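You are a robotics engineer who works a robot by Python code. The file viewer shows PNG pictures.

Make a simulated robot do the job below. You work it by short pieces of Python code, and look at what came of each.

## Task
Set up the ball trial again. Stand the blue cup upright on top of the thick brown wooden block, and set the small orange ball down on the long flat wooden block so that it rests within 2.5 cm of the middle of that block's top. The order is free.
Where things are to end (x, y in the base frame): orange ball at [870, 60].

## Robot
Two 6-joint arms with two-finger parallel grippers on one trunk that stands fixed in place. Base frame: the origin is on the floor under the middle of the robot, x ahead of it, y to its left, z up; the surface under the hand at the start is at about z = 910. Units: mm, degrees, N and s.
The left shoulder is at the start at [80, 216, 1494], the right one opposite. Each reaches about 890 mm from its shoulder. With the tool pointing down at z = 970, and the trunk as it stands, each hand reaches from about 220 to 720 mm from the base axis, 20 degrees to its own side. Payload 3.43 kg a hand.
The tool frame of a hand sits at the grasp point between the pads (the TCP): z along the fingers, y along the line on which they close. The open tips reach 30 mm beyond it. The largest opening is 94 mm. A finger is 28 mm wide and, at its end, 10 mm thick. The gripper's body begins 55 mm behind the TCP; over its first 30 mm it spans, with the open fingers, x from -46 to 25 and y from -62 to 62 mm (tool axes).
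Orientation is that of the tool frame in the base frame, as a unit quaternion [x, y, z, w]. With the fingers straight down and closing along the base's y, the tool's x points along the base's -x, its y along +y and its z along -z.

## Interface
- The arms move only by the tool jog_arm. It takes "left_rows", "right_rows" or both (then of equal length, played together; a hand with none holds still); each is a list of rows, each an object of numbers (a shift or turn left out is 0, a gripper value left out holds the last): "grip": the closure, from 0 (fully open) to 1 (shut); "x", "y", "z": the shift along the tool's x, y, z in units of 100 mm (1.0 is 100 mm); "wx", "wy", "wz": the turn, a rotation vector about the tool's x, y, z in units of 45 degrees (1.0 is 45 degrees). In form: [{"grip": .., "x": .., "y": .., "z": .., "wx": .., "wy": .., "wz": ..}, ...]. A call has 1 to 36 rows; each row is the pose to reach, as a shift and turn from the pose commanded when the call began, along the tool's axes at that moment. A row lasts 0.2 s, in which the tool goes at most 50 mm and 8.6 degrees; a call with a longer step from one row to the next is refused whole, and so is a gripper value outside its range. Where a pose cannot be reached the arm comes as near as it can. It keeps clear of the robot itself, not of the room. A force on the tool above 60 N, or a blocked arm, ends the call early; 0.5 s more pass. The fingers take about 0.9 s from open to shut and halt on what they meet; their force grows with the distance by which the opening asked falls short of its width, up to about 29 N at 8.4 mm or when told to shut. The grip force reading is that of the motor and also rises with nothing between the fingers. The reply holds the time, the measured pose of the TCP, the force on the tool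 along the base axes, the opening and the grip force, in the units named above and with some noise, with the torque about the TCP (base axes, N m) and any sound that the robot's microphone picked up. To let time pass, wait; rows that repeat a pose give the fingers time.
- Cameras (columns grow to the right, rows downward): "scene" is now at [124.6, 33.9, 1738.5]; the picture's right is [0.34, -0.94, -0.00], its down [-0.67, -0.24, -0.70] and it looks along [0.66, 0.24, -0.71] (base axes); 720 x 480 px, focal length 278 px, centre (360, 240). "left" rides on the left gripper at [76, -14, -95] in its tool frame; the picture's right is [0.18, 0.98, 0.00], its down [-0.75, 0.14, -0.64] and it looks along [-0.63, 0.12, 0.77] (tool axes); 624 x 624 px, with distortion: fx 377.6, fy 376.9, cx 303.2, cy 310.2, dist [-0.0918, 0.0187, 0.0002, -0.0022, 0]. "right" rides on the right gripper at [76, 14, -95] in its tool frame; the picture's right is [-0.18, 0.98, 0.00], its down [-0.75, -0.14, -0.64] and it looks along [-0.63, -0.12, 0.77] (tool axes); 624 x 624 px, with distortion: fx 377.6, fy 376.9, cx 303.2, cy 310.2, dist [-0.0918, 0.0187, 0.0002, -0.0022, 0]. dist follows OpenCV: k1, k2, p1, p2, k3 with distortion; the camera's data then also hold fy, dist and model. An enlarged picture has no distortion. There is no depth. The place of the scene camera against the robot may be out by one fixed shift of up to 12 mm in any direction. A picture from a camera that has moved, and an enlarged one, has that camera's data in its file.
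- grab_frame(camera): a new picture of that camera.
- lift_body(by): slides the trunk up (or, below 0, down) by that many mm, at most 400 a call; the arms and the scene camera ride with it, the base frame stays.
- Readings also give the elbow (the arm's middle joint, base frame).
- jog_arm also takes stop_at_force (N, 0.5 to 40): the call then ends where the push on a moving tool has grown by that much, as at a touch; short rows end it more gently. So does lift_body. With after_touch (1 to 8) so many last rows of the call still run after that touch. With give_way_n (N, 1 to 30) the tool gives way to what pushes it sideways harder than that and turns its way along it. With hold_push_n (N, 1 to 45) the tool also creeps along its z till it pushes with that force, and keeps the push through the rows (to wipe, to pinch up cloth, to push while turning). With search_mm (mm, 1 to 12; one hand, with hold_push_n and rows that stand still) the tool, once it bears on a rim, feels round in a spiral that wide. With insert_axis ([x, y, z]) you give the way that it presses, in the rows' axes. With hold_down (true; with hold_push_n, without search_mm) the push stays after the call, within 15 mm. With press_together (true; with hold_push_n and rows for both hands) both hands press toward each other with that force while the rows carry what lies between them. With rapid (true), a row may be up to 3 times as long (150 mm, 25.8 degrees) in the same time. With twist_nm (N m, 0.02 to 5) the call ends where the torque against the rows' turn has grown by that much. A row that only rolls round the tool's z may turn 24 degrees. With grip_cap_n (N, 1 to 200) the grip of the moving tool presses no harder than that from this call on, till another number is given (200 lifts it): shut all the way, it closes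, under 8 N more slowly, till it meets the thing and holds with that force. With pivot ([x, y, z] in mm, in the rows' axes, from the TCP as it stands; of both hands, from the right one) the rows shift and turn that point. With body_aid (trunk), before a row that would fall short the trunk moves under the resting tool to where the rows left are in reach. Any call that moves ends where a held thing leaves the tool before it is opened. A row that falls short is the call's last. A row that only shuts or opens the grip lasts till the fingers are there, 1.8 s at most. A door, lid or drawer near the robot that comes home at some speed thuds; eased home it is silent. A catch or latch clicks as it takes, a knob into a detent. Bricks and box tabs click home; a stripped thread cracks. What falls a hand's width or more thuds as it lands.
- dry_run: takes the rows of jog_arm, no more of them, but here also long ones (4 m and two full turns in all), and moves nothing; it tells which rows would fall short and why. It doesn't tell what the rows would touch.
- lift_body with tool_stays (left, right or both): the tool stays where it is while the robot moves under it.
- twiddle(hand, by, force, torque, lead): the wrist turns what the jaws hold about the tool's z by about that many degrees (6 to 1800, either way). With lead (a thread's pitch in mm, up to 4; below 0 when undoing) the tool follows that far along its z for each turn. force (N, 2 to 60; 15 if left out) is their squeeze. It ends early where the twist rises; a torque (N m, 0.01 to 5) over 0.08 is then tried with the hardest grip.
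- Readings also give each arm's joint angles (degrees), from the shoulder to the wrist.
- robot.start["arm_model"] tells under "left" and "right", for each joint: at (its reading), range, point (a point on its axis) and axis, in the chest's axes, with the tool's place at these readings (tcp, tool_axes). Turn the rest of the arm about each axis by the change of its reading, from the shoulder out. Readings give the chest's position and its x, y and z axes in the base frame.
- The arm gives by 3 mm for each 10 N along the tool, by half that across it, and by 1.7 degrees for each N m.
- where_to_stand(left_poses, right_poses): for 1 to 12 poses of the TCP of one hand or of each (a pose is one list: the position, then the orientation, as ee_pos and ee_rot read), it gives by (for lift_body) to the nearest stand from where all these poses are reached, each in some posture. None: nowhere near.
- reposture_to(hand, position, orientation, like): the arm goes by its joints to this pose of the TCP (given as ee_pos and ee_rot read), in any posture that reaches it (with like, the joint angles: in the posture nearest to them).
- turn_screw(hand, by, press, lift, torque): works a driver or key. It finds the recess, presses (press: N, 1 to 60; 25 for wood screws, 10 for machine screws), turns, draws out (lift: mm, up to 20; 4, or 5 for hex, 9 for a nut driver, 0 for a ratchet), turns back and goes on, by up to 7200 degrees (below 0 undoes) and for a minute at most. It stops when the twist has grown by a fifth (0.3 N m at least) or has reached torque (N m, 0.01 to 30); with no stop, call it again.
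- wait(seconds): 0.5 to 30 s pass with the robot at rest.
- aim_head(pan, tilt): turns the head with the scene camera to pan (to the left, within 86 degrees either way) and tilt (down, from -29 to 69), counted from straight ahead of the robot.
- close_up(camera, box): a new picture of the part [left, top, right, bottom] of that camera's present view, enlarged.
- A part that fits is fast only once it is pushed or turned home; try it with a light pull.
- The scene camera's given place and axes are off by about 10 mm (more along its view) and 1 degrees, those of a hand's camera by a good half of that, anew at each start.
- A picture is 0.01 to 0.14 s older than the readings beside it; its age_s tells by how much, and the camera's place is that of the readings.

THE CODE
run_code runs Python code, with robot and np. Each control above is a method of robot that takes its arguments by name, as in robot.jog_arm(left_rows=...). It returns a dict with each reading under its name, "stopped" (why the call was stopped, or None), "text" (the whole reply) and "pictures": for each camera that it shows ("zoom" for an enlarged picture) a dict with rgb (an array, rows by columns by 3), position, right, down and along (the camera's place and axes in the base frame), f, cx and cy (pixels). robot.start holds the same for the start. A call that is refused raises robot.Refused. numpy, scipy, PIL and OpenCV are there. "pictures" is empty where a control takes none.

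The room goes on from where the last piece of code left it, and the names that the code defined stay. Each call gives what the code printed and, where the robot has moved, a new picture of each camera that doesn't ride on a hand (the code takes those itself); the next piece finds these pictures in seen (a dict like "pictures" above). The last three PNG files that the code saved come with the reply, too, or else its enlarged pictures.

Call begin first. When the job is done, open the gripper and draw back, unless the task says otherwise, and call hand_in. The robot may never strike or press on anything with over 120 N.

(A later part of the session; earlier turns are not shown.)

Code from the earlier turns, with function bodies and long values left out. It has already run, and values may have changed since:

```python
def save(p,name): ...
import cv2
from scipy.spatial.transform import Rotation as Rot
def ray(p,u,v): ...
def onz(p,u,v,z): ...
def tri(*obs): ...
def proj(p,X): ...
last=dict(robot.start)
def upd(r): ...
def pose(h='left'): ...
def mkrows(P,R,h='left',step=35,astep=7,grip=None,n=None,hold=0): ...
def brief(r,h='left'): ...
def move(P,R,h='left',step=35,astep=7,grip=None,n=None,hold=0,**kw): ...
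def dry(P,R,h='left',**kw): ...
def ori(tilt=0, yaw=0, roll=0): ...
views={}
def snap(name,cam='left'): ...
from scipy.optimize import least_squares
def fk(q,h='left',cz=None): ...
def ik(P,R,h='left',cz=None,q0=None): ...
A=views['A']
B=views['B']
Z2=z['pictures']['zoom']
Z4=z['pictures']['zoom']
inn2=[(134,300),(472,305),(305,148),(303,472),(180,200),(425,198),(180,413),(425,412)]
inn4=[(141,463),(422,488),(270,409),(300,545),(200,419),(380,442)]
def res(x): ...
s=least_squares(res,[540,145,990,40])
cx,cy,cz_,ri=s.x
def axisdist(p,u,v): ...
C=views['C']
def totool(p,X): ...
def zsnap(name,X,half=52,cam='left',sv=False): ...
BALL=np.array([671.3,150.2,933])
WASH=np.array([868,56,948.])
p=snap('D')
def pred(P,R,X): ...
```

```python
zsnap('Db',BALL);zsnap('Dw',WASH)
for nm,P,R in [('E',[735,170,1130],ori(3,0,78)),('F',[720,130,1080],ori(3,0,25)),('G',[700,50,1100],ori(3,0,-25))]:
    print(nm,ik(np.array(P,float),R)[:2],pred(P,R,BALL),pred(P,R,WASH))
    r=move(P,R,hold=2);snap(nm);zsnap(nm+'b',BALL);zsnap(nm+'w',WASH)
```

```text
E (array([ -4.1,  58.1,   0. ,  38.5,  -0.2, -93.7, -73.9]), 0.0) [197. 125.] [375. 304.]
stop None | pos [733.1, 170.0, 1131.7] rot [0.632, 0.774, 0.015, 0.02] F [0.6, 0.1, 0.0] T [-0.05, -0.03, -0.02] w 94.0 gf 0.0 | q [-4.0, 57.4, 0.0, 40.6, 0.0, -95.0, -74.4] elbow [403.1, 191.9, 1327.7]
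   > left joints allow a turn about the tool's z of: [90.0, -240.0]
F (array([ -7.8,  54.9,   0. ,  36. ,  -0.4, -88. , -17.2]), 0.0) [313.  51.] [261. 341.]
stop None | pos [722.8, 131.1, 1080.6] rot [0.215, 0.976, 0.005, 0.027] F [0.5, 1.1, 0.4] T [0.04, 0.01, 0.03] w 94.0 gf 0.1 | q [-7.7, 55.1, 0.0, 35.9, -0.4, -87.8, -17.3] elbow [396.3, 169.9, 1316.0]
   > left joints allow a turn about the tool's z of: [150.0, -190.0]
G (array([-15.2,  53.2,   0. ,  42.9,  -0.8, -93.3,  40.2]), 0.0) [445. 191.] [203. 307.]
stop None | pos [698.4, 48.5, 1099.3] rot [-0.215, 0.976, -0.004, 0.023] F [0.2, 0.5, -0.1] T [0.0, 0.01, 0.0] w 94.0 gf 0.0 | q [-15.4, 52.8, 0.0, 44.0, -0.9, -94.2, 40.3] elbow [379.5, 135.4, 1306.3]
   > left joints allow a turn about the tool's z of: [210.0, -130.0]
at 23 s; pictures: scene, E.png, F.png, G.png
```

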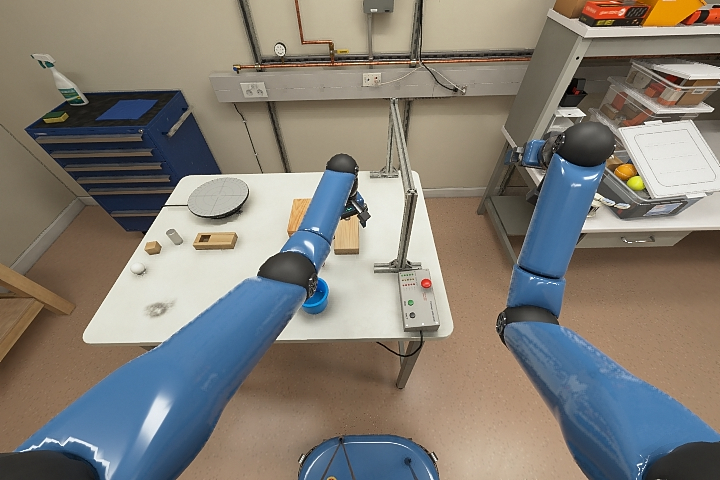

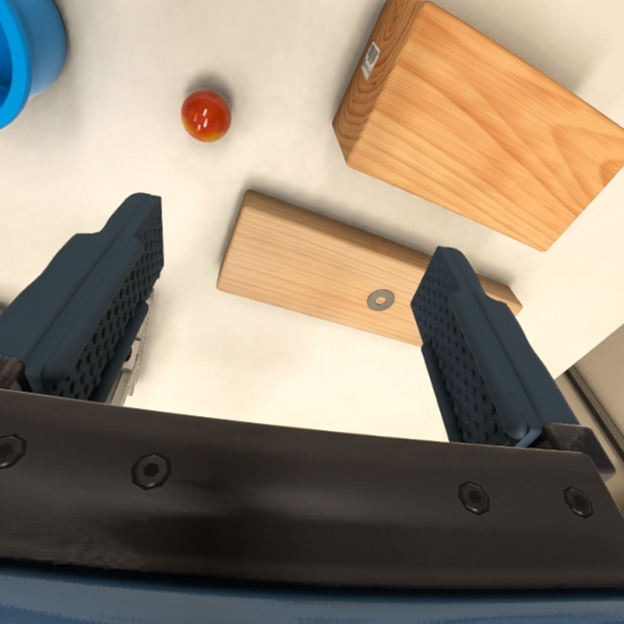

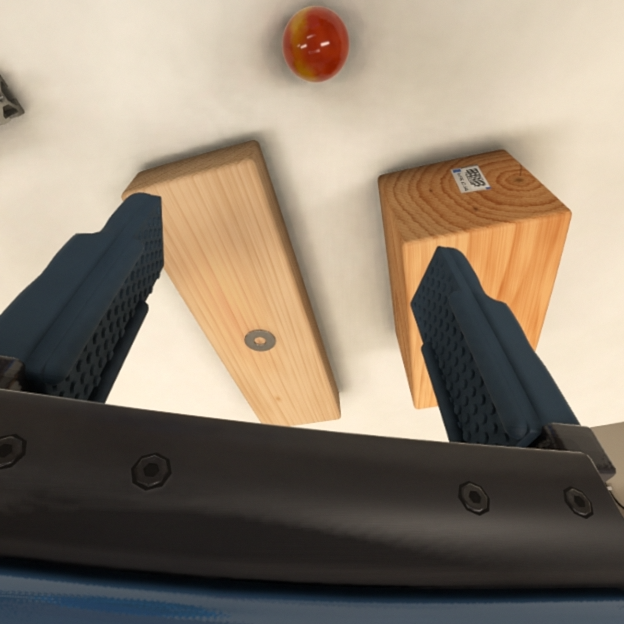

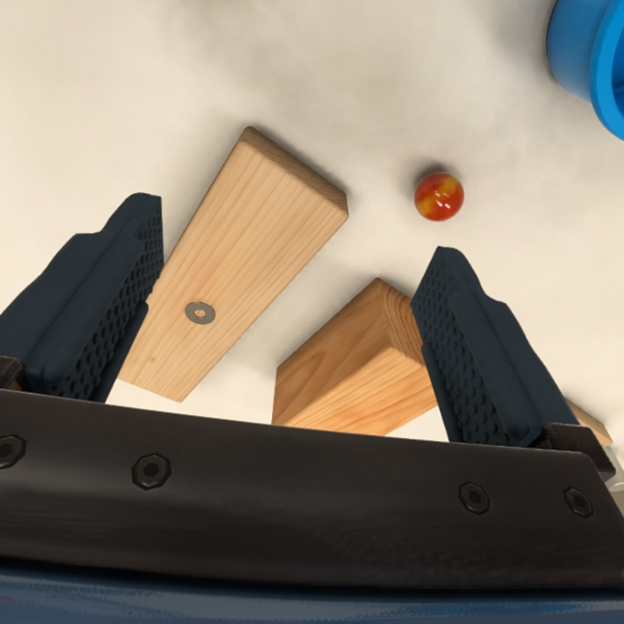

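```python
from scipy import ndimage as ndi
def rays(p,uv):
    uv=np.asarray(uv,float)
    if 'dist' in p and p.get('dist') is not None and np.any(p['dist']):
        K=np.array([[p['f'],0,p['cx']],[0,p.get('fy',p['f']),p['cy']],[0,0,1]])
        xy=cv2.undistortPointsIter(uv[:,None,:],K,np.array(p['dist'],float),None,None,(3,100,1e-9))[:,0]
    else: xy=np.c_[(uv[:,0]-p['cx'])/p['f'],(uv[:,1]-p['cy'])/p.get('fy',p['f'])]
    d=np.c_[xy,np.ones(len(xy))];return d/np.linalg.norm(d,axis=1)[:,None]
def camR(p): return np.array([p['right'],p['down'],p['along']]).T
def ballfit(p,uv0):
    hsv=cv2.cvtColor(np.asarray(p['rgb']).astype(np.uint8),cv2.COLOR_RGB2HSV)
    m=(hsv[...,1]>140)&((hsv[...,0]<30)|(hsv[...,0]>170))
    m=ndi.binary_fill_holes(m);lab,n=ndi.label(m)
    k=lab[int(uv0[1]),int(uv0[0])];mm=(lab==k).astype(np.uint8)
    c=max(cv2.findContours(mm,cv2.RETR_EXTERNAL,cv2.CHAIN_APPROX_NONE)[0],key=len)[:,0].astype(float)
    d=rays(p,c)
    s=least_squares(lambda x:np.arccos(np.clip(d@(np.r_[x[:2],1]/np.linalg.norm(np.r_[x[:2],1])),-1,1))*p['f']-x[2],np.r_[d.mean(0)[:2]/d.mean(0)[2],20],loss='soft_l1')
    a=np.r_[s.x[:2],1];return a/np.linalg.norm(a),(s.x[2]+.5)/p['f'],s.fun.std()
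def washfit(p,uv0,rad):
    im=np.asarray(p['rgb']).astype(np.uint8);hsv=cv2.cvtColor(im,cv2.COLOR_RGB2HSV)
    u,v=int(uv0[0]),int(uv0[1]);yy,xx=np.mgrid[:im.shape[0],:im.shape[1]];win=np.hypot(xx-u,yy-v)<rad
    rb=im[...,0].astype(float)-im[...,2];rb=ndi.gaussian_filter(rb,.5)
    lo,hi=np.percentile(rb[win],[5,75]);m=(rb<(lo+hi)/2)&win
    m=ndi.binary_fill_holes(m);lab,n=ndi.label(m);k=lab[v,u];mm=(lab==k).astype(np.uint8)
    c=max(cv2.findContours(mm,cv2.RETR_EXTERNAL,cv2.CHAIN_APPROX_NONE)[0],key=len)[:,0].astype(np.float32)
    e=cv2.fitEllipse(c);return rays(p,[e[0]])[0],e
obs=[]
for nm,bu,wu in [('L0',(222,94),None),('A',(361,92),(247,291)),('B',(307,257),(228,368)),('C',None,(236,306)),('D',(191,115),(278,330)),('E',(206,115),(380,300)),('F',(315,43),(260,340)),('G',(439,196),(200,313))]:
    p=views[nm]
    if bu:
        a,ang,sd=ballfit(p,bu);obs.append((nm,0,a,ang));print(nm,'ball',round(np.sin(ang)*np.linalg.norm(BALL-p['position']),2),round(sd,2))
    if wu:
        a,e=washfit(p,wu,20 if nm not in 'BC' else 13);obs.append((nm,1,a,None));print(nm,'wash',np.round(e[0],1),np.round(e[1],1))
manual={2:[('A',383,240),('B',323,371),('L0',231,238),('D',316,234),('E',349,166),('F',403,240),('G',390,347)],
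        3:[('A',489,249),('B',411,376),('L0',339,256),('D',435,152),('F',571,210)],
        4:[('A',353,369),('B',314,426),('L0',221,374),('E',545,251),('F',416,408)]}
for k,l in manual.items():
    for nm,u,v in l: obs.append((nm,k,rays(views[nm],[(u,v)])[0],None))
def corr(p,x):
    Rc=camR(p);return p['position']+Rc@x[:3],Rc@Rot.from_rotvec(np.radians(x[3:6])).as_matrix()
def resid(x):
    out=[];pts=x[6:21].reshape(5,3)
    for nm,k,a,ang in obs:
        o,Rc=corr(views[nm],x);c=Rc.T@(pts[k]-o);dist=np.linalg.norm(c);c/=dist
        w=1 if k<2 else .5
        out+=list((c-a)[:2]*377*w)
        if ang: out.append((np.arcsin(x[21]/dist)-ang)*377)
    return np.r_[out,x[:3]/4,x[3:6]/.5]
x0=np.r_[np.zeros(6),BALL,WASH,760,173,1000,762,261,1000,930,173,1000,19]
s=least_squares(resid,x0);CAL=s.x[:6]
print(s.x[:6].round(2));print(s.x[6:21].reshape(5,3).round(1),s.x[21]);print(s.fun.round(1))
print(np.sqrt(np.diag(np.linalg.inv(s.jac.T@s.jac))).round(2))
for nm in 'ABCDEFG':
    p=views[nm];print(nm,totool(p,p['position']).round(1),p['ee'][1].inv().apply(p['along']).round(4))
```

```text
L0 ball 16.84 0.23
A ball 16.87 0.24
A wash [247. 291.] [17.7 24.3]
B ball 16.65 0.32
B wash [227.7 367.8] [ 8.7 19.5]
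C wash [237.1 305.5] [ 4.8 16.6]
D ball 16.98 0.26
D wash [278.  329.9] [15.9 24.2]
E ball 17.02 0.22
E wash [380.5 299.7] [20.1 27.3]
F ball 17.01 0.36
F wash [259.8 340. ] [20.3 30.3]
G ball 16.93 0.28
G wash [199.7 312.7] [20.7 30.1]
[ 2.09 -1.23  7.61 -0.69  0.12  0.12]
[[ 678.9  153.4  932. ]
 [ 869.3   59.8  951.7]
 [ 767.9  177.1  998.6]
 [ 767.8  263.8 1000.2]
 [ 932.9  176.6 1000.4]] 16.64101102919718
[ 0.2 -0.6  0.  -0.2  0.6 -0.  -0.3  0.3 -0.2  0.8  0.1 -0.2  0.4  0.1
  0.8  0.8 -0.4 -0.   0.6 -0.6 -0.4  0.5  0.  -0.2  0.1  0.3 -0.1 -0.
  0.1  0.1 -0.1 -0.9 -0.1 -0.  -0.9 -0.1  1.2  0.6 -0.1  0.4  0.2 -0.4
 -0.1 -1.1 -0.7  0.3  1.3 -0.2 -1.4 -0.2  0.2 -0.3  0.   0.3  0.2 -0.3
 -0.3  0.1  0.1 -0.1 -0.2  0.1 -0.   0.3 -0.  -0.1  0.2  0.1  0.1  0.5
 -0.3  1.9 -1.4  0.2  0.2]
[1.22 1.74 2.54 0.25 0.2  0.23 0.72 0.66 2.8  1.14 0.78 3.15 1.07 0.81
 3.11 2.05 1.33 3.76 4.54 1.29 4.55 0.31]
A [ 76.2 -14.8 -95.4] [-0.6301  0.1188  0.7674]
B [ 75.9 -13.3 -93.9] [-0.6316  0.118   0.7663]
C [ 75.4 -15.4 -95.6] [-0.6296  0.1198  0.7677]
D [ 75.6 -14.8 -96.1] [-0.6311  0.1164  0.767 ]
E [ 76.6 -14.3 -95.1] [-0.6311  0.1197  0.7664]
F [ 75.6 -15.5 -94.7] [-0.6301  0.1196  0.7672]
G [ 75.6 -14.  -96.2] [-0.6321  0.1198  0.7656]
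at 23 s; pictures: none, as the robot has not moved
```

```python
def cor(p):
    q=dict(p);o,Rc=corr(p,CAL);q['position']=o;q['right'],q['down'],q['along']=Rc.T;return q
BALL=s.x[6:9].copy();WASH=s.x[9:12].copy()
Z2c,Z4c=cor(Z2),cor(Z4)
def res(x):
    c=x[:2];z=x[2];r=x[3]
    return [np.linalg.norm(onz(Z2c,u,v,z)[:2]-c)-r for u,v in inn2]+[np.linalg.norm(onz(Z4c,u,v,z)[:2]-c)-r for u,v in inn4]
s2=least_squares(res,[540,145,990,40]);print(s2.x,s2.fun.round(1))
cx,cy,cz_,ri=s2.x
for uv in [(117,450),(451,475),(153,390),(429,420),(170,295),(432,310),(180,262),(430,280)]: print(uv,axisdist(Z4c,*uv))
print(onz(Z4c,298,186,913),onz(Z2c,310,53,913))
Cc=cor(C)
for uv,y in [((161,197),-47),((163,267),-47),((438,246),47),((411,304),47),((152,290),-47),((424,342),47)]:
    o,d=ray(Cc,*uv);o=totool(Cc,o);d=C['ee'][1].inv().apply(d);print(uv,(o+d*(y-o[1])/d[1]).round(1))
cv={k:cor(views[k]) for k in ['A','B','C','D','E','F','G','L0']}
print('thick far +y',tri((cv['B'],377,430),(cv['L0'],302,384),(cv['D'],509,296)))
print('thick bot',tri((cv['A'],371,192),(cv['B'],326,304),(cv['F'],378,176),(cv['E'],333,124),(cv['G'],378,278)))
print('flat near +y top',tri((cv['A'],295,154),(cv['B'],258,299),(cv['G'],348,213)))
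print('flat far -y top',tri((cv['A'],221,370),(cv['B'],213,406),(cv['D'],329,391)))
print('flat near -y top',tri((cv['A'],186,150),(cv['B'],167,293),(cv['E'],217,288),(cv['G'],243,140)))
```

```text
[535.72364279 159.65696473 986.5564858   42.80280981] [-0.7  1.  -0.1  1.6 -0.4 -0.  -2.6  0.2  2.  -1.   1.3 -0.1  0.4 -1.6]
(117, 450) (np.float64(52.2), np.float64(985.9))
(451, 475) (np.float64(50.0), np.float64(982.1))
(153, 390) (np.float64(44.7), np.float64(962.4))
(429, 420) (np.float64(42.8), np.float64(962.3))
(170, 295) (np.float64(44.1), np.float64(927.4))
(432, 310) (np.float64(42.1), np.float64(921.9))
(180, 262) (np.float64(42.7), np.float64(913.9))
(430, 280) (np.float64(41.0), np.float64(910.0))
[494.60263663 155.04007722 913.        ] [496.79783916 159.69301412 913.        ]
(161, 197) [ 16. -47.  23.]
(163, 267) [ -9.8 -47.   21.2]
(438, 246) [14.2 47.  24.6]
(411, 304) [-12.5  47.   24.4]
(152, 290) [-10.  -47.    8.2]
(424, 342) [-12.5  47.    3.4]
thick far +y (array([ 929.3,  262. , 1003.7]), [0.2, 0.8, 0.6])
thick bot (array([767.9, 178.3, 916.5]), [0.2, 0.7, 1.1, 0.6, 1.3])
flat near +y top (array([724.4, 106.3, 944.6]), [1.1, 2.1, 1.3])
flat far -y top (array([1020.7,   15.5,  947. ]), [0.8, 0.4, 0.7])
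flat near -y top (array([722.8,  18.5, 946.6]), [0.3, 0.8, 1.0, 0.6])
at 23 s; pictures: none, as the robot has not moved
```

```python
for cz in (1420,1380):
  for t in (33,38):
    print('cz',cz,'t',t)
    for P in [(531,206,986),(531,206,1110),(680,250,1110),(844,266,1110),(844,266,1070)]:
        print('  ',P,ik(np.array(P,float),ori(t,0),cz=cz,q0=[0,30,0,80,0,-80,0])[:2])
```

```text
cz 1420 t 33
   (531, 206, 986) (array([-1.70e+00, -1.00e-01,  0.00e+00,  1.15e+02, -1.00e+00, -8.19e+01,
        1.60e+00]), 0.0)
   (531, 206, 1110) (array([  -1.7,   10.2,    0. ,  127.9,   -1. , -105.2,    1.2]), 0.0)
   (680, 250, 1110) (array([  3.9,  29.8,   0. ,  96.5,   2.1, -93.3,  -3.2]), 0.0)
   (844, 266, 1110) (array([  4.4,  61.1,   0. ,  36.3,   2.6, -64.5,  -4.8]), 0.0)
   (844, 266, 1070) (array([  4.4,  62.3,   0. ,  26.7,   2.9, -56.1,  -5.2]), 0.0)
cz 1420 t 38
   (531, 206, 986) (array([ -1.8,  -2.8,   0. , 116. ,  -1.2, -75.2,   1.7]), 0.0)
   (531, 206, 1110) (array([ -1.8,   7.1,   0. , 129.8,  -1.1, -98.9,   1.3]), 0.0)
   (680, 250, 1110) (array([  4.1,  27. ,   0. ,  99.2,   2.5, -88.2,  -3.3]), 0.0)
   (844, 266, 1110) (array([  4.5,  56.1,   0. ,  44.6,   3.1, -62.8,  -4.9]), 0.0)
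   (844, 266, 1070) (array([  4.5,  56. ,   0. ,  37.7,   3.3, -55.8,  -5.4]), 0.0)
cz 1380 t 33
   (531, 206, 986) (array([ -1.7,   2.3,   0. , 119.9,  -0.9, -89.3,   1.5]), 0.0)
   (531, 206, 1110) (array([  -1.7,   15.2,    0. ,  130.5,   -1. , -112.8,    1.1]), 0.0)
   (680, 250, 1110) (array([  3.9,  33.2,   0. ,  98.8,   2.2, -99. ,  -3. ]), 0.0)
   (844, 266, 1110) (array([  4.4,  62.1,   0. ,  41.5,   2.5, -70.7,  -4.5]), 0.0)
   (844, 266, 1070) (array([  4.4,  61.1,   0. ,  36.3,   2.6, -64.5,  -4.8]), 0.0)
cz 1380 t 38
   (531, 206, 986) (array([ -1.8,  -0.6,   0. , 121.2,  -1.1, -82.7,   1.6]), 0.0)
   (531, 206, 1110) (array([  -1.8,   12.1,    0. ,  132.7,   -1.2, -106.8,    1.1]), 0.0)
   (680, 250, 1110) (array([  4.1,  30.3,   0. , 101.7,   2.5, -94.1,  -3. ]), 0.0)
   (844, 266, 1110) (array([  4.5,  57.5,   0. ,  49.1,   2.9, -68.7,  -4.6]), 0.0)
   (844, 266, 1070) (array([  4.5,  56.1,   0. ,  44.6,   3.1, -62.8,  -4.9]), 0.0)
at 23 s; pictures: none, as the robot has not moved
```

```python
r=move([640,150,1150],ori(20,0))
r=move([540,206,1170],ori(32,0),grip=0.55)
r=upd(robot.lift_body(by=-95));brief(r);brief(r,'right');print(last['chest position'])
p=cor(snap('H'))
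```

```text
stop None | pos [639.6, 148.3, 1149.5] rot [-0.001, 0.984, 0.001, 0.175] F [0.2, -0.3, -0.3] T [-0.01, -0.01, 0.0] w 94.0 gf 0.0 | q [-7.9, 29.1, 0.0, 95.0, -2.9, -103.9, 6.7] elbow [287.6, 181.9, 1196.9]
   > left joints allow a turn about the tool's z of: [170.0, -160.0]
stop None | pos [540.5, 205.2, 1168.8] rot [0.0, 0.961, -0.002, 0.277] F [-0.5, 0.4, -0.2] T [0.0, -0.02, 0.03] w 42.7 gf 0.2 | q [-1.5, 10.3, 0.0, 125.0, -0.7, -103.1, 1.2] elbow [181.6, 213.5, 1145.4]
   > left joints allow a turn about the tool's z of: [170.0, -170.0]
stop None | pos [540.5, 205.8, 1074.0] rot [0.001, 0.961, -0.001, 0.277] F [0.1, -0.3, 0.3] T [0.02, 0.02, 0.02] w 42.7 gf 0.1 | q [-1.6, 10.4, 0.0, 125.0, -0.7, -103.3, 1.2] elbow [181.7, 213.0, 1047.9]
stop None | pos [672.9, -400.1, 1233.8] rot [0.131, 0.896, -0.064, 0.419] F [0.6, -0.2, -0.7] T [0.0, -0.01, -0.03] w 93.8 gf 0.1 | q [17.4, 36.7, 0.0, 107.6, 0.4, -94.2, -0.5] elbow [315.0, -288.2, 1128.9]
[0.5, 0.2, 1398.7]
at 27 s; pictures: scene, H.png
```

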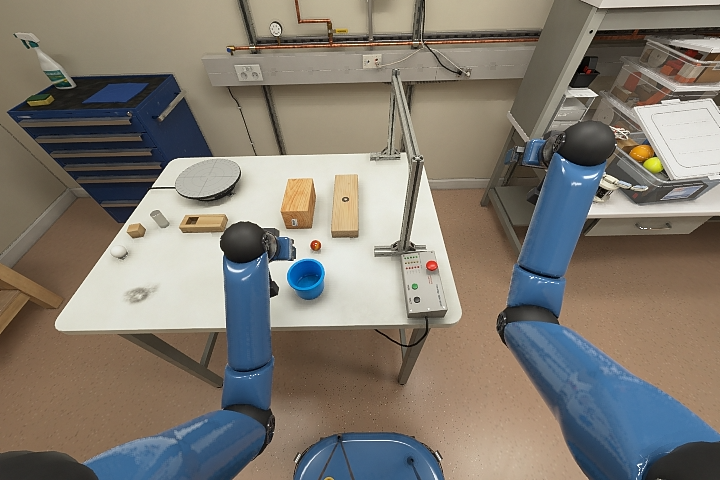

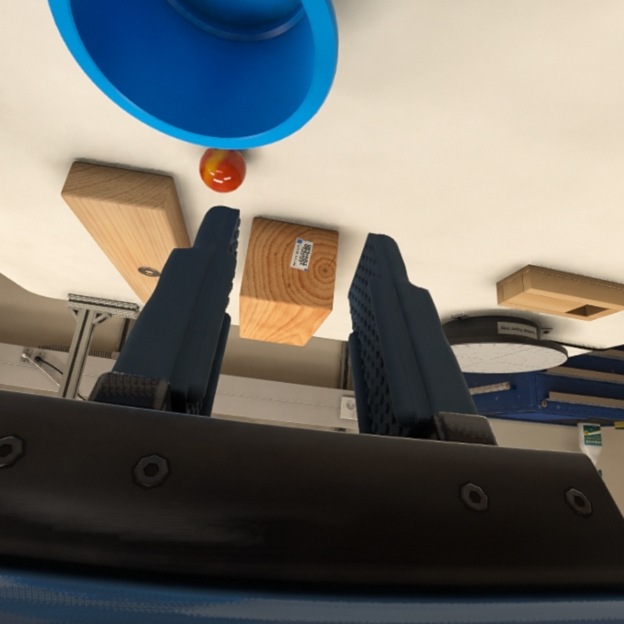

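```python
Hc=cor(views['H'])
for uv in [(338,50),(320,110),(240,149),(150,130),(80,65),(50,0)]:
    X=onz(Hc,*uv,986);print(uv,X.round(1),np.linalg.norm(X[:2]-[cx,cy]).round(1))
for uv in [(314,50),(295,105),(240,136),(160,120),(100,70)]:
    X=onz(Hc,*uv,986);print(uv,X.round(1),np.linalg.norm(X[:2]-[cx,cy]).round(1))
r=move([525,204,1030],ori(32,0),hold=1)
snap('I')
```

```text
(338, 50) [522.7 209.  986. ] 51.0
(320, 110) [550.6 208.1 986. ] 50.7
(240, 149) [583.4 175.3 986. ] 50.2
(150, 130) [580.7 132.9 986. ] 52.3
(80, 65) [549.4 111.8 986. ] 49.7
(50, 0) [524.3 111.1 986. ] 49.9
(314, 50) [524.7 200.8 986. ] 42.6
(295, 105) [550.6 197.7 986. ] 40.8
(240, 136) [574.6 175.2 986. ] 41.8
(160, 120) [573. 139. 986.] 42.6
(100, 70) [550.3 119.4 986. ] 42.8
stop None | pos [524.8, 202.9, 1030.3] rot [0.001, 0.961, -0.001, 0.277] F [-1.1, 0.2, -0.1] T [0.0, 0.0, -0.01] w 42.7 gf 0.2 | q [-1.8, 3.9, 0.0, 123.9, -0.8, -95.7, 1.5] elbow [140.3, 215.6, 1038.5]
   > left joints allow a turn about the tool's z of: [170.0, -170.0]
at 28 s; pictures: scene, I.png
```

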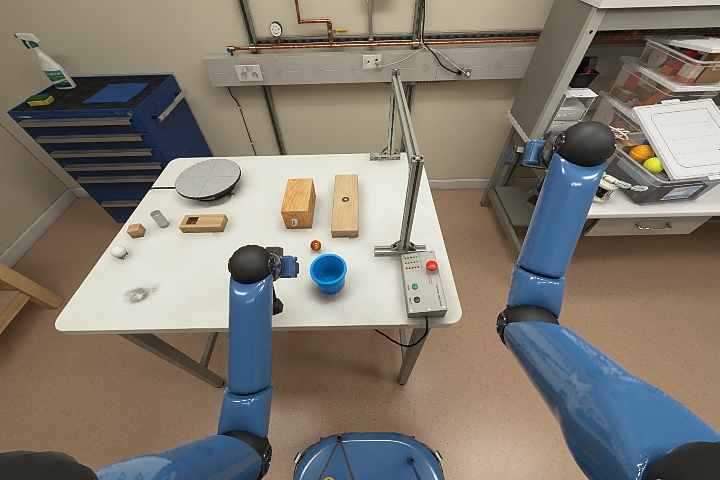

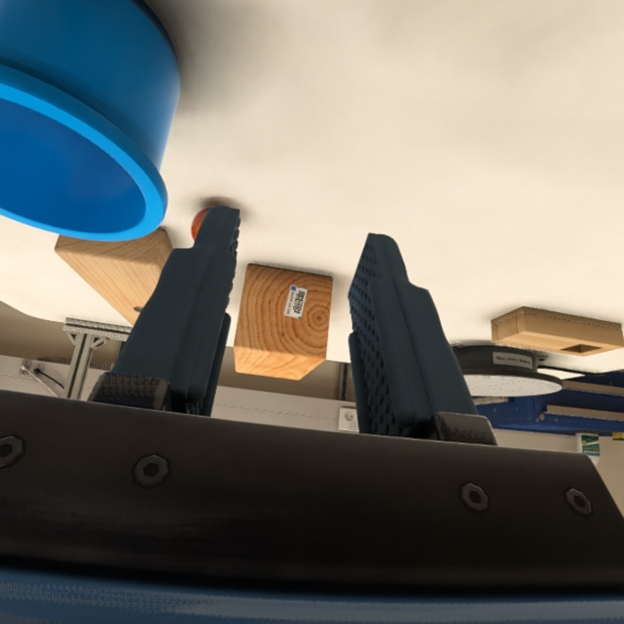

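```python
def circfit(p,uvs,z):
    P=np.array([onz(p,u,v,z)[:2] for u,v in uvs])
    s=least_squares(lambda x:np.linalg.norm(P-x[:2],axis=1)-x[2],np.r_[P.mean(0),45]);return s.x.round(1),s.fun.round(1)
Ic=cor(views['I'])
print(circfit(Ic,[(0,84),(70,113),(130,162),(160,210),(140,236),(100,241),(50,232),(0,215)],986))
r=upd(robot.wait(seconds=2));brief(r)
snap('I2')
print(np.abs(views['I2']['rgb'].astype(float)-views['I']['rgb'])[:250,:200].mean())
z=robot.close_up(camera='scene',box=[240,170,420,310]);save(z['pictures']['zoom'],'z.png')
```

```text
(array([549.9,  98. ,  50.2]), array([ 0.1,  1.1, -1.3, -0.4,  0.2,  1. , -0.1, -0.7]))
stop None | pos [524.8, 203.0, 1030.1] rot [0.001, 0.961, -0.001, 0.277] F [0.5, 0.4, -0.1] T [0.0, 0.01, 0.0] w 42.7 gf 0.0 | q [-1.8, 3.9, 0.0, 123.9, -0.8, -95.7, 1.5] elbow [140.3, 215.6, 1038.5]
25.9693
at 30 s; pictures: scene, I2.png, z.png
```

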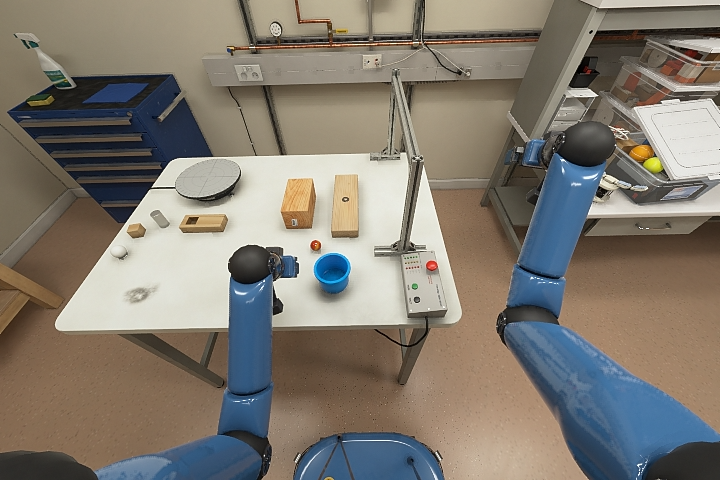

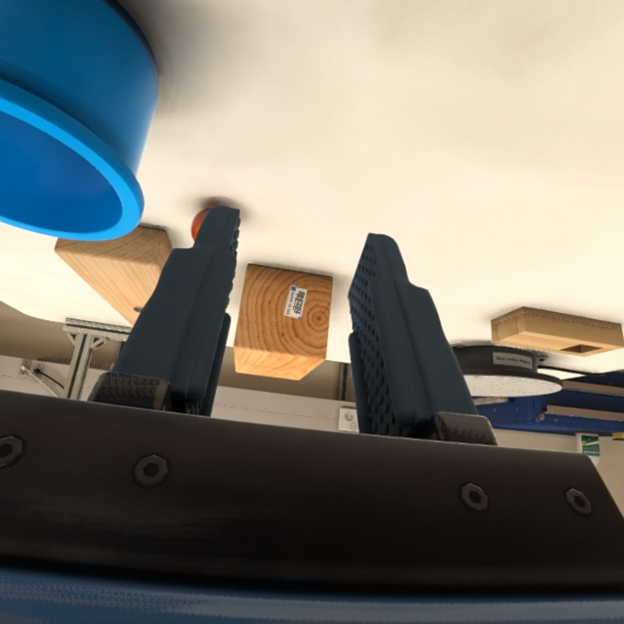

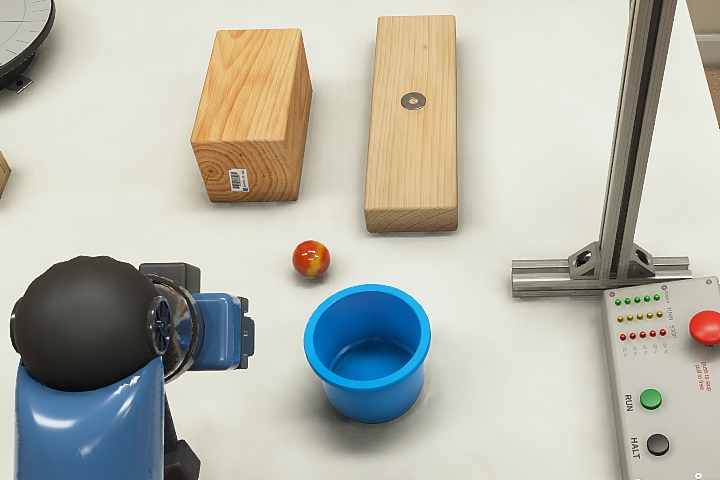

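```python
r=upd(robot.wait(seconds=3))
snap('I3')
print('diff',np.abs(views['I3']['rgb'].astype(float)-views['I2']['rgb'])[:250,:200].mean())
Ic=cor(views['I3'])
c=circfit(Ic,[(0,97),(60,125),(110,165),(140,205),(120,236),(80,240),(40,234),(0,222)],986);print(c)
r=move([490,125,1060],ori(32,0),hold=2)
snap('J')
```

```text
diff 6.88338
(array([552.2,  88.3,  50.7]), array([-0.3,  0.7, -0.6,  0.3, -0.3,  0.1,  0.4, -0.2]))
stop None | pos [490.2, 124.9, 1060.8] rot [-0.003, 0.962, 0.0, 0.273] F [0.2, 0.6, -0.6] T [0.06, -0.02, -0.03] w 42.7 gf 0.1 | q [-16.8, 4.0, 0.0, 130.4, -9.3, -103.5, 12.6] elbow [141.0, 196.2, 1040.2]
   > left joints allow a turn about the tool's z of: [180.0, -160.0]
at 35 s; pictures: scene, I3.png, J.png
```

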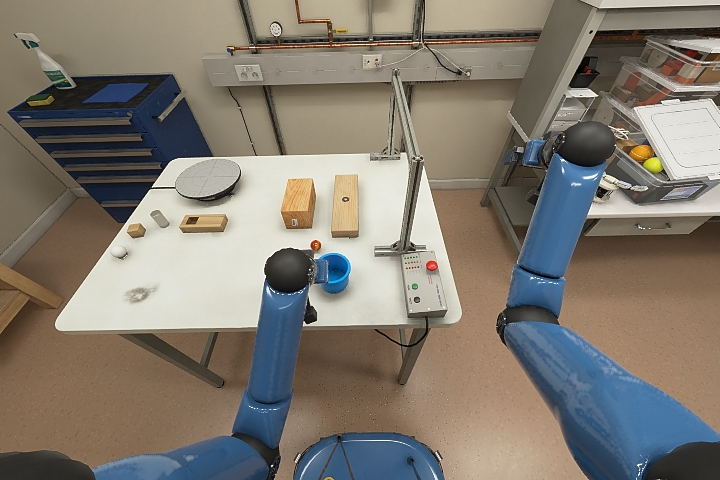

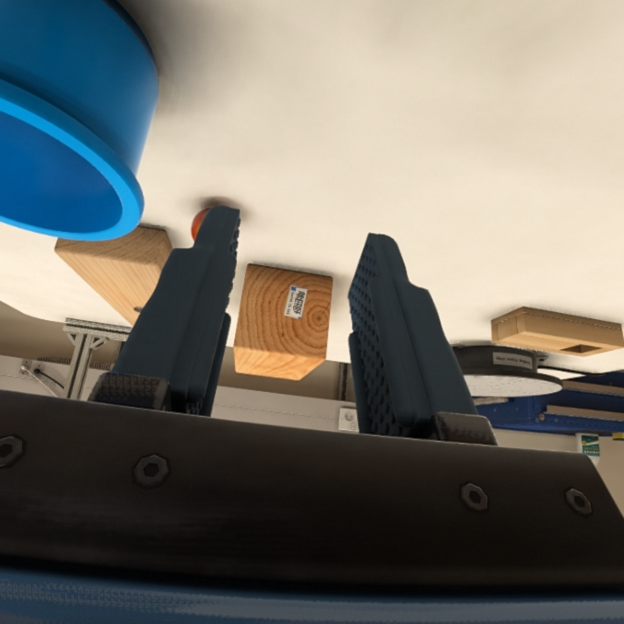

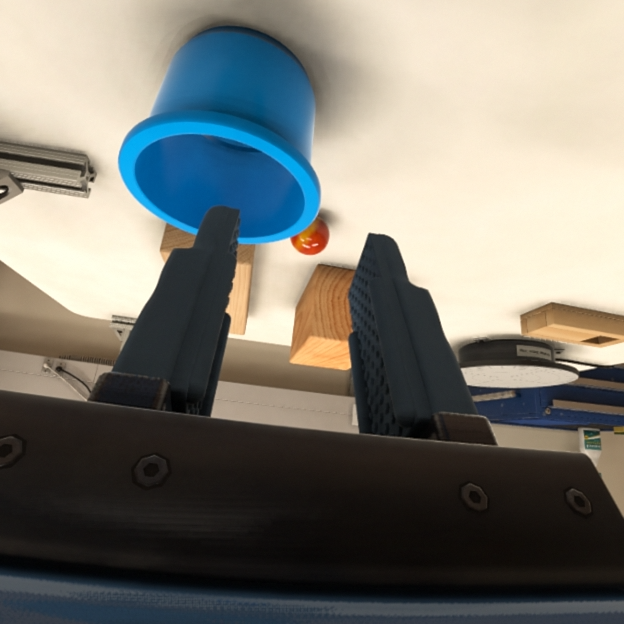

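```python
Jc=cor(views['J'])
print(circfit(Jc,[(119,163),(140,129),(200,120),(270,145),(310,180),(320,207),(290,237),(250,243),(170,224),(132,195)],986))
print(circfit(Jc,[(135,165),(160,138),(205,134),(270,158),(304,203),(280,232),(250,237),(170,215)],986))
r=move([544,133,1032],ori(32,0),hold=2)
snap('K')
```

```text
(array([554.4,  88.9,  50.6]), array([-0.5,  1. ,  1. , -1.3, -1. ,  1. ,  0.5, -0.2, -0. , -0.5]))
(array([553.7,  89.2,  43. ]), array([ 0. ,  0.8,  0.4, -1.1, -0.2,  0.7,  0.3, -0.9]))
stop None | pos [543.9, 132.5, 1031.6] rot [-0.001, 0.961, 0.002, 0.277] F [0.0, 0.4, 0.9] T [-0.02, -0.02, 0.02] w 42.7 gf 0.0 | q [-13.2, 8.2, 0.0, 118.8, -7.1, -95.6, 10.6] elbow [164.8, 195.7, 1044.6]
   > left joints allow a turn about the tool's z of: [180.0, -160.0]
at 36 s; pictures: scene, K.png
```

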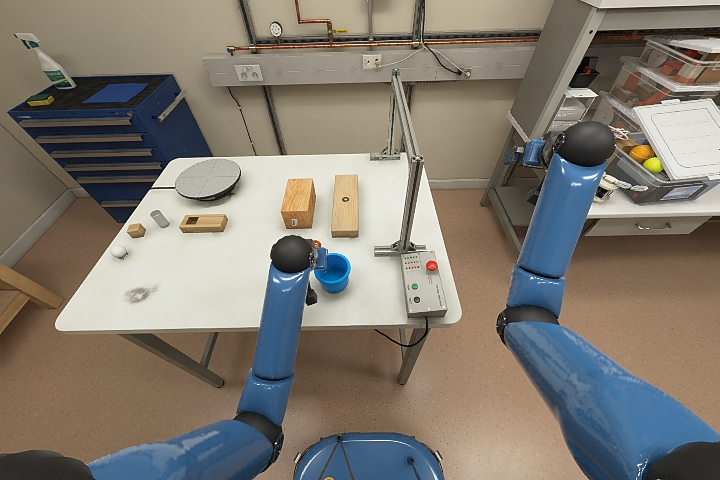

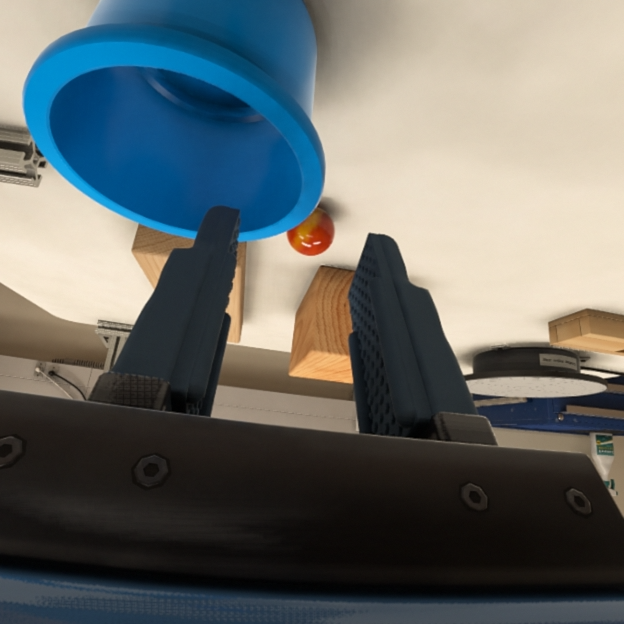

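```python
Kc=cor(views['K'])
print(circfit(Kc,[(50,120),(70,82),(130,67),(200,81),(270,122),(302,177),(280,218),(250,230),(150,214),(80,172)],986))
r=move([548,133.5,986],ori(32,0),step=8,stop_at_force=4)
snap('L')
```

```text
(array([550.1,  88.9,  41.6]), array([ 1.1,  0.5, -0.2, -0.7, -0.5, -0. ,  0.3,  1.2, -1.8,  0. ]))
stop None | pos [548.5, 135.0, 985.8] rot [-0.001, 0.961, 0.002, 0.277] F [0.2, -0.3, 0.3] T [0.01, 0.05, 0.01] w 42.7 gf 0.1 | q [-12.8, 5.5, 0.0, 113.0, -6.9, -87.1, 11.3] elbow [151.1, 201.6, 1039.3]
   > left joints allow a turn about the tool's z of: [180.0, -160.0]
at 38 s; pictures: scene, L.png
```

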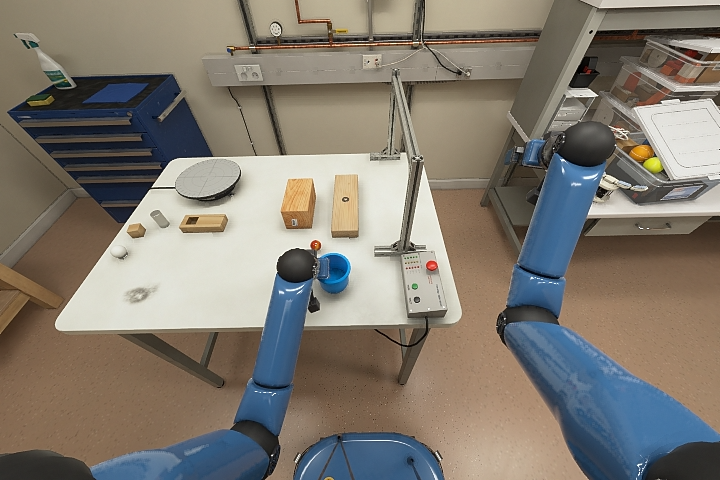

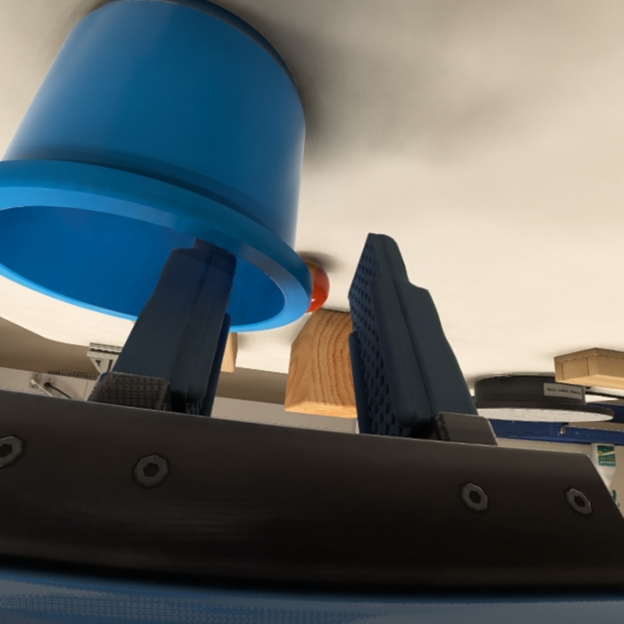

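```python
Lc=cor(views['L'])
data=[(Jc,[(135,165),(160,138),(205,134),(270,158),(304,203),(280,232),(250,237),(170,215)]),(Kc,[(50,120),(70,82),(130,67),(200,81),(270,122),(302,177),(280,218),(250,230),(150,214),(80,172)]),(Lc,[(0,210),(50,206),(130,219),(200,239),(260,268),(286,300),(260,322),(100,308),(40,285)])]
def res(x): return [np.linalg.norm(onz(p,u,v,x[2])[:2]-x[:2])-x[3] for p,l in data for u,v in l]
s3=least_squares(res,[552,89,986,42]);print(s3.x.round(1),s3.fun.round(1))
CUP=s3.x.copy()
```

```text
[548.7  90.2 988.2  41.3] [ 0.9  0.7 -0.2 -1.9 -0.1  2.2  2.5  1.5  1.4  1.3  0.8  0.1 -0.3 -0.8
 -1.7 -1.2 -3.8 -0.7 -0.2 -0.1 -0.9 -0.4  0.4  0.9  1.3  0.3 -1.9]
at 38 s; pictures: none, as the robot has not moved
```

```python
r=move([546,133.5,984],ori(32,0),hold=1)
r=upd(robot.jog_arm(left_rows=[{'grip':g} for g in (0.62,0.7,0.76,0.82,0.87,0.92,1,1,1)]));brief(r)
snap('M')
P,R=pose()
r=move(P+[0,0,25],R,step=6,hold=4)
snap('N')
```

```text
stop None | pos [546.2, 133.4, 984.3] rot [0.003, 0.962, 0.0, 0.272] F [-0.2, 1.4, -1.1] T [0.02, -0.01, -0.02] w 42.7 gf 0.1 | q [-12.8, 5.3, 0.0, 113.1, -6.5, -87.4, 10.9] elbow [149.3, 201.0, 1044.5]
   > left joints allow a turn about the tool's z of: [180.0, -160.0]
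stop None | pos [547.5, 132.4, 985.1] rot [0.003, 0.962, -0.005, 0.272] F [0.5, 0.2, 2.1] T [-0.22, 0.0, -0.02] w 15.2 gf 29.1 | q [-12.7, 5.4, 0.0, 113.1, -6.0, -87.5, 10.9] elbow [149.3, 201.0, 1044.5]
   > left joints allow a turn about the tool's z of: [180.0, -160.0]
stop None | pos [545.6, 132.4, 1009.7] rot [0.004, 0.962, -0.003, 0.272] F [-0.6, -0.1, -0.1] T [0.03, -0.04, -0.01] w 14.0 gf 28.6 | q [-12.9, 6.9, 0.0, 116.0, -6.5, -92.0, 10.5] elbow [160.0, 198.5, 1039.0]
   > left joints allow a turn about the tool's z of: [180.0, -160.0]
at 44 s; pictures: scene, M.png, N.png
```

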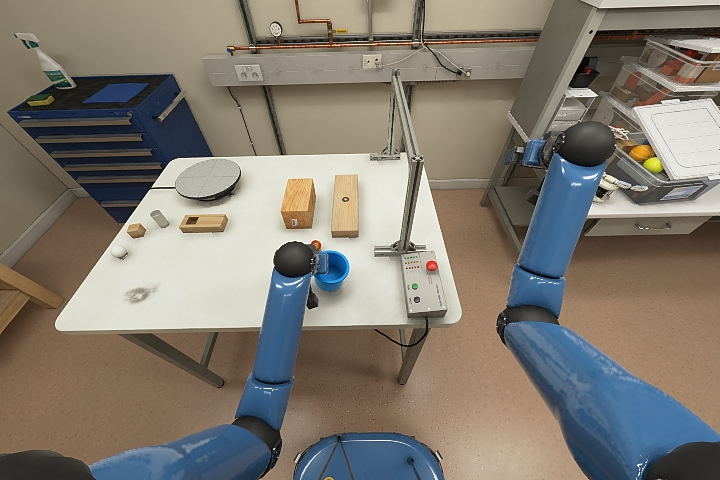

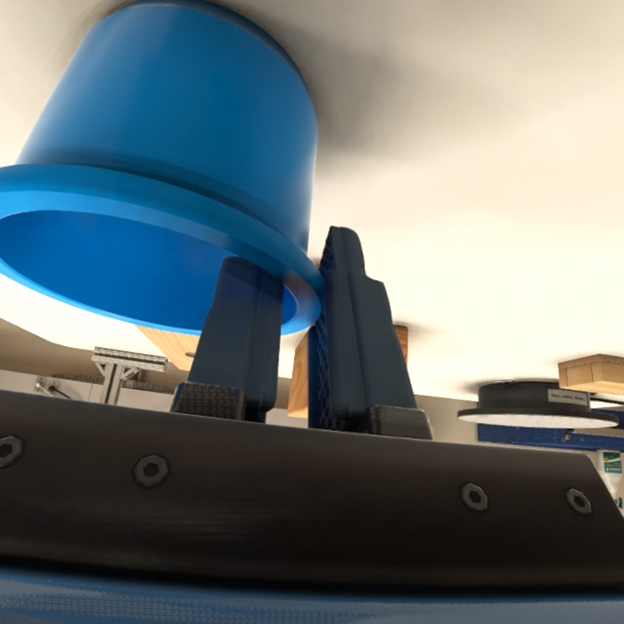

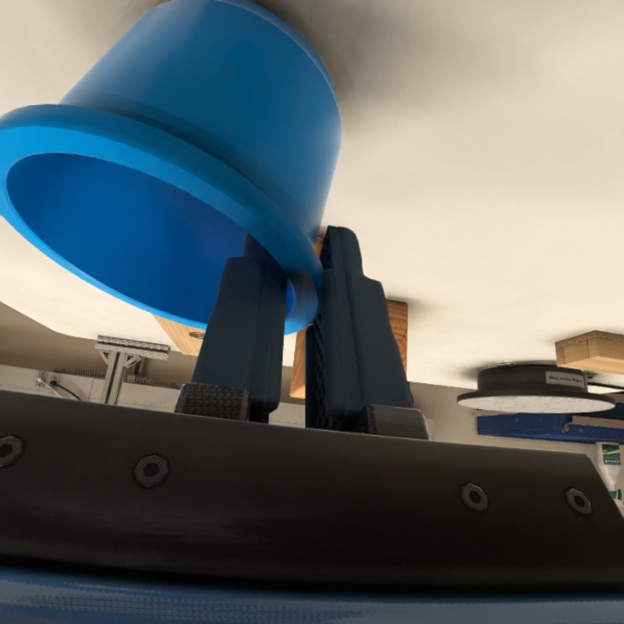

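```python
P,R=pose()
r=move(P+[0,0,30],ori(32,0),step=8,hold=4)
snap('O')
r=upd(robot.wait(seconds=2));brief(r)
snap('O2')
z=robot.close_up(camera='scene',box=[280,220,380,310]);ZS=z['pictures']['zoom'];save(ZS,'z.png')
```

```text
stop None | pos [546.3, 132.8, 1040.7] rot [-0.001, 0.961, 0.0, 0.275] F [0.3, -0.2, -0.8] T [0.01, 0.04, 0.0] w 14.0 gf 29.0 | q [-13.0, 9.2, 0.0, 119.2, -6.9, -96.9, 10.3] elbow [171.0, 195.0, 1046.2]
   > left joints allow a turn about the tool's z of: [180.0, -160.0]
stop None | pos [546.2, 132.8, 1040.6] rot [-0.001, 0.961, 0.0, 0.275] F [-0.2, 0.8, -1.0] T [0.05, -0.03, -0.03] w 14.0 gf 28.8 | q [-13.0, 9.1, 0.0, 119.1, -6.9, -96.9, 10.3] elbow [171.0, 195.0, 1046.2]
at 47 s; pictures: scene, O.png, O2.png, z.png
```

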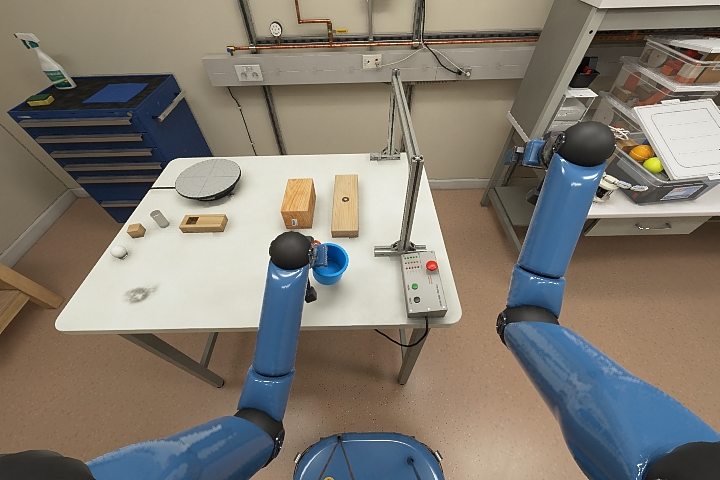

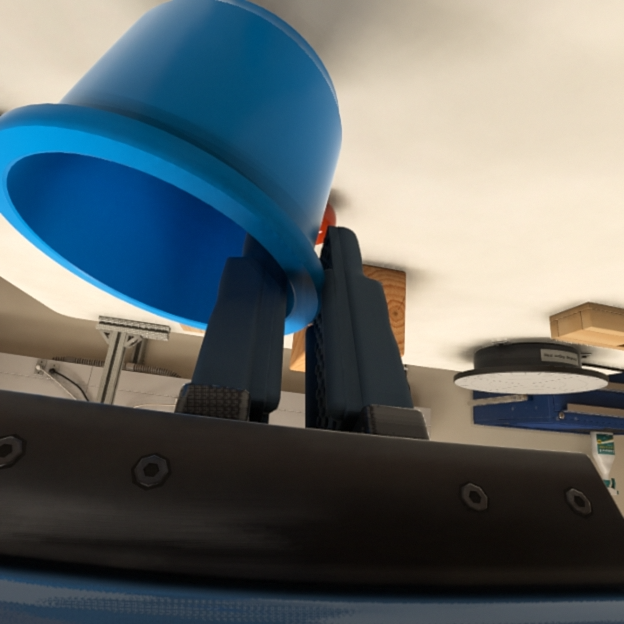

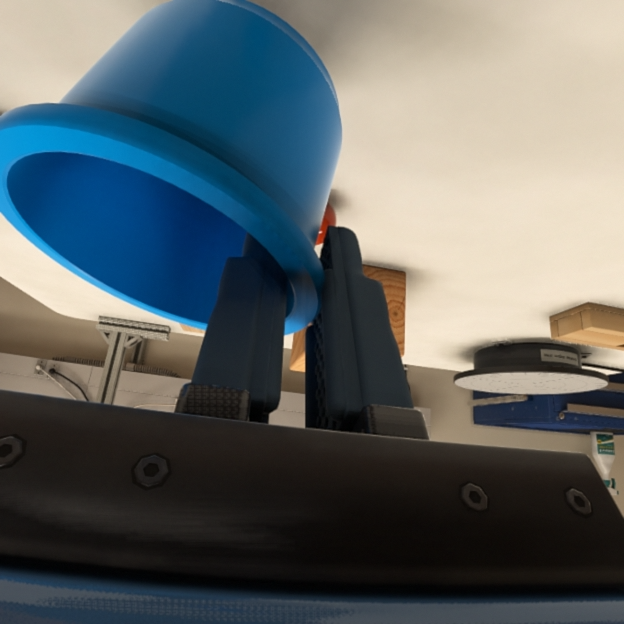

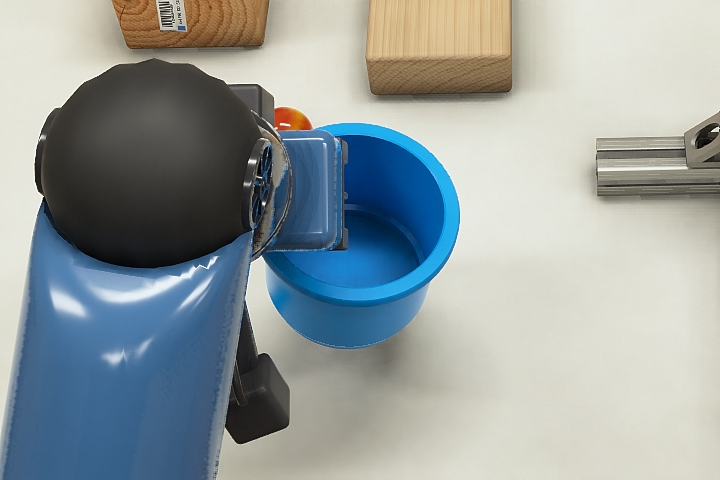

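```python
def cupfit(p,inner,sil,x0,r_in=41.6):
    def f(x):
        c=x[:3];n=np.array([x[3],x[4],1]);n/=np.linalg.norm(n);out=[]
        for u,v in inner:
            o,d=ray(p,u,v);X=o+d*((c-o)@n)/(d@n)
            # angular residual
            Y=c+(X-c)/np.linalg.norm(X-c)*r_in
            e1=np.cross(n,Y-c);nn=np.cross(e1,Y-o);nn/=np.linalg.norm(nn)
            out.append(d@nn*377)
        for u,v in sil:
            o,d=ray(p,u,v);m=np.cross(d,n);m/=np.linalg.norm(m)
            t=np.linalg.lstsq(np.c_[d,-n],c-o,rcond=None)[0]
            out.append((abs((c-o)@m)-(x[5]+x[6]*t[1]))*377/t[0])
        out+= [(x[5]-44)/1,(x[6]-.03)/.02]
        return out
    s=least_squares(f,np.r_[x0,0,0,44,.03]);n=np.r_[s.x[3:5],1];n/=np.linalg.norm(n)
    print(s.x.round(3),s.fun.round(1));return s.x[:3],n
Mc=cor(views['M']);Oc=cor(views['O2'])
cM,nM=cupfit(Mc,[(0,218),(50,210),(120,219),(180,236),(220,249),(290,292),(297,308),(190,328),(100,310),(40,287),(0,257)],[(17,163),(45,105),(70,52),(308,250),(313,195),(317,140)],[550,89,987])
cO,nO=cupfit(Oc,[(7,185),(20,160),(60,152),(120,164),(180,190),(240,229),(290,283),(294,303),(200,321),(140,302),(80,269),(30,228)],[(62,101),(90,68),(125,31),(319,235),(331,188),(341,142)],[550,89,1030])
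print(cM,nM,cO,nO,np.degrees(np.arccos(nO[2])))
```

```text
[ 5.44782e+02  9.17960e+01  9.88344e+02  4.00000e-03 -1.70000e-02
  4.26870e+01  2.40000e-02] [-0.9 -1.4 -0.1  1.5  0.2 -0.1  0.2  0.9 -0.9 -1.4  1.1 -1.7 -0.5  1.5
  0.9  0.4 -1.  -1.3 -0.3]
[ 5.436590e+02  9.130800e+01  1.034657e+03 -8.300000e-02 -1.890000e-01
  4.337900e+01  3.800000e-02] [ 0.3  0.  -0.9 -0.8  0.3  1.2 -0.1 -0.1  0.8 -0.6 -0.1 -0.3 -1.4  0.2
  0.8  0.7  0.6 -1.1 -0.6  0.4]
[544.78150642  91.7962294  988.34403163] [ 0.00437908 -0.01725314  0.99984156] [ 543.65872284   91.30820136 1034.65714096] [-0.08087994 -0.18513093  0.97937989] 11.655534742723365
at 47 s; pictures: none, as the robot has not moved
```

```python
Pn,Rn=views['O2']['ee']
n=np.array([-0.083,-0.177,0.98]);n/=np.linalg.norm(n)
ax=np.cross(n,[0,0,1]);Rc=Rot.from_rotvec(ax/np.linalg.norm(ax)*np.arccos(n[2]))
rim_t=Rn.inv().apply(cO+[2,-1,0]-Pn);n_t=Rn.inv().apply(n);print(rim_t,n_t)
for yaw in (0,-10,10):
    Rp=Rot.from_euler('z',yaw,degrees=True)*Rc*Rn
    print(yaw,Rp.as_matrix()[:,2].round(2))
    for rimz in (1074,1110):
        Pp=np.array([848,220,rimz])-Rp.apply(rim_t)
        for cz in (1399,1340): print('   ',Pp.round(),cz,ik(Pp,Rp,cz=cz)[:2])
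Rp=Rc*Rn
for P in ([600,160,1115],[680,220,1120]): print(ik(np.array(P,float),Rp)[:2],ik(np.array(P,float),Rp,cz=1350)[:2])
```

```text
[  3.68485677 -42.487401     4.7335075 ] [-0.44795501 -0.17750214 -0.8762587 ]
0 [ 0.46 -0.15 -0.88]
    [ 849.  263. 1072.] 1399 (array([  6.6,  71.6,   0. ,  12.5,  13.8, -56.9,  -8.1]), 8.9)
    [ 849.  263. 1072.] 1340 (array([  6.6,  76.7,   0. ,  12.5,  13.3, -63.2,  -6.9]), 1.1)
    [ 849.  263. 1108.] 1399 (array([  6.6,  74.7,   0. ,  12.5,  13.5, -60.8,  -7.3]), 3.6)
    [ 849.  263. 1108.] 1340 (array([  6.6,  75.3,   0. ,  21.9,  12.5, -71.3,  -4.9]), 0.0)
-10 [ 0.42 -0.23 -0.88]
    [ 856.  262. 1072.] 1399 (array([  7.5,  71.6,   0. ,  12.5,  18.7, -57.7, -20.1]), 21.0)
    [ 856.  262. 1072.] 1340 (array([  7.6,  76.6,   0. ,  12.5,  18. , -63.8, -18.5]), 13.0)
    [ 856.  262. 1108.] 1399 (array([  7.6,  74.6,   0. ,  12.5,  18.2, -61.5, -19.2]), 15.6)
    [ 856.  262. 1108.] 1340 (array([  7.7,  79.6,   0. ,  12.5,  17.7, -67.2, -17.6]), 10.2)
10 [ 0.48 -0.07 -0.88]
    [ 841.  262. 1072.] 1399 (array([  5.3,  68.2,   0. ,  20. ,   7.6, -60.3,   5.6]), 0.0)
    [ 841.  262. 1072.] 1340 (array([  5.3,  66.6,   0. ,  33.8,   7. , -72.5,   7.3]), 0.0)
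    [ 841.  262. 1108.] 1399 (array([  5.3,  66.3,   0. ,  30.4,   7.1, -68.8,   6.8]), 0.0)
    [ 841.  262. 1108.] 1340 (array([  5.3,  68.2,   0. ,  37. ,   6.8, -77.2,   7.9]), 0.0)
(array([  -3.2,   24.7,    0. ,  112.8,    7.8, -109.5,   10.7]), 0.0) (array([  -3.2,   29.4,    0. ,  115.1,    8.3, -115. ,   11.7]), 5.7)
(array([   4. ,   35.4,    0. ,   94.4,   11. , -102.7,    4. ]), 0.0) (array([   4. ,   39.9,    0. ,   96.2,   11.3, -108.9,    5.3]), 0.0)
at 47 s; pictures: none, as the robot has not moved
```

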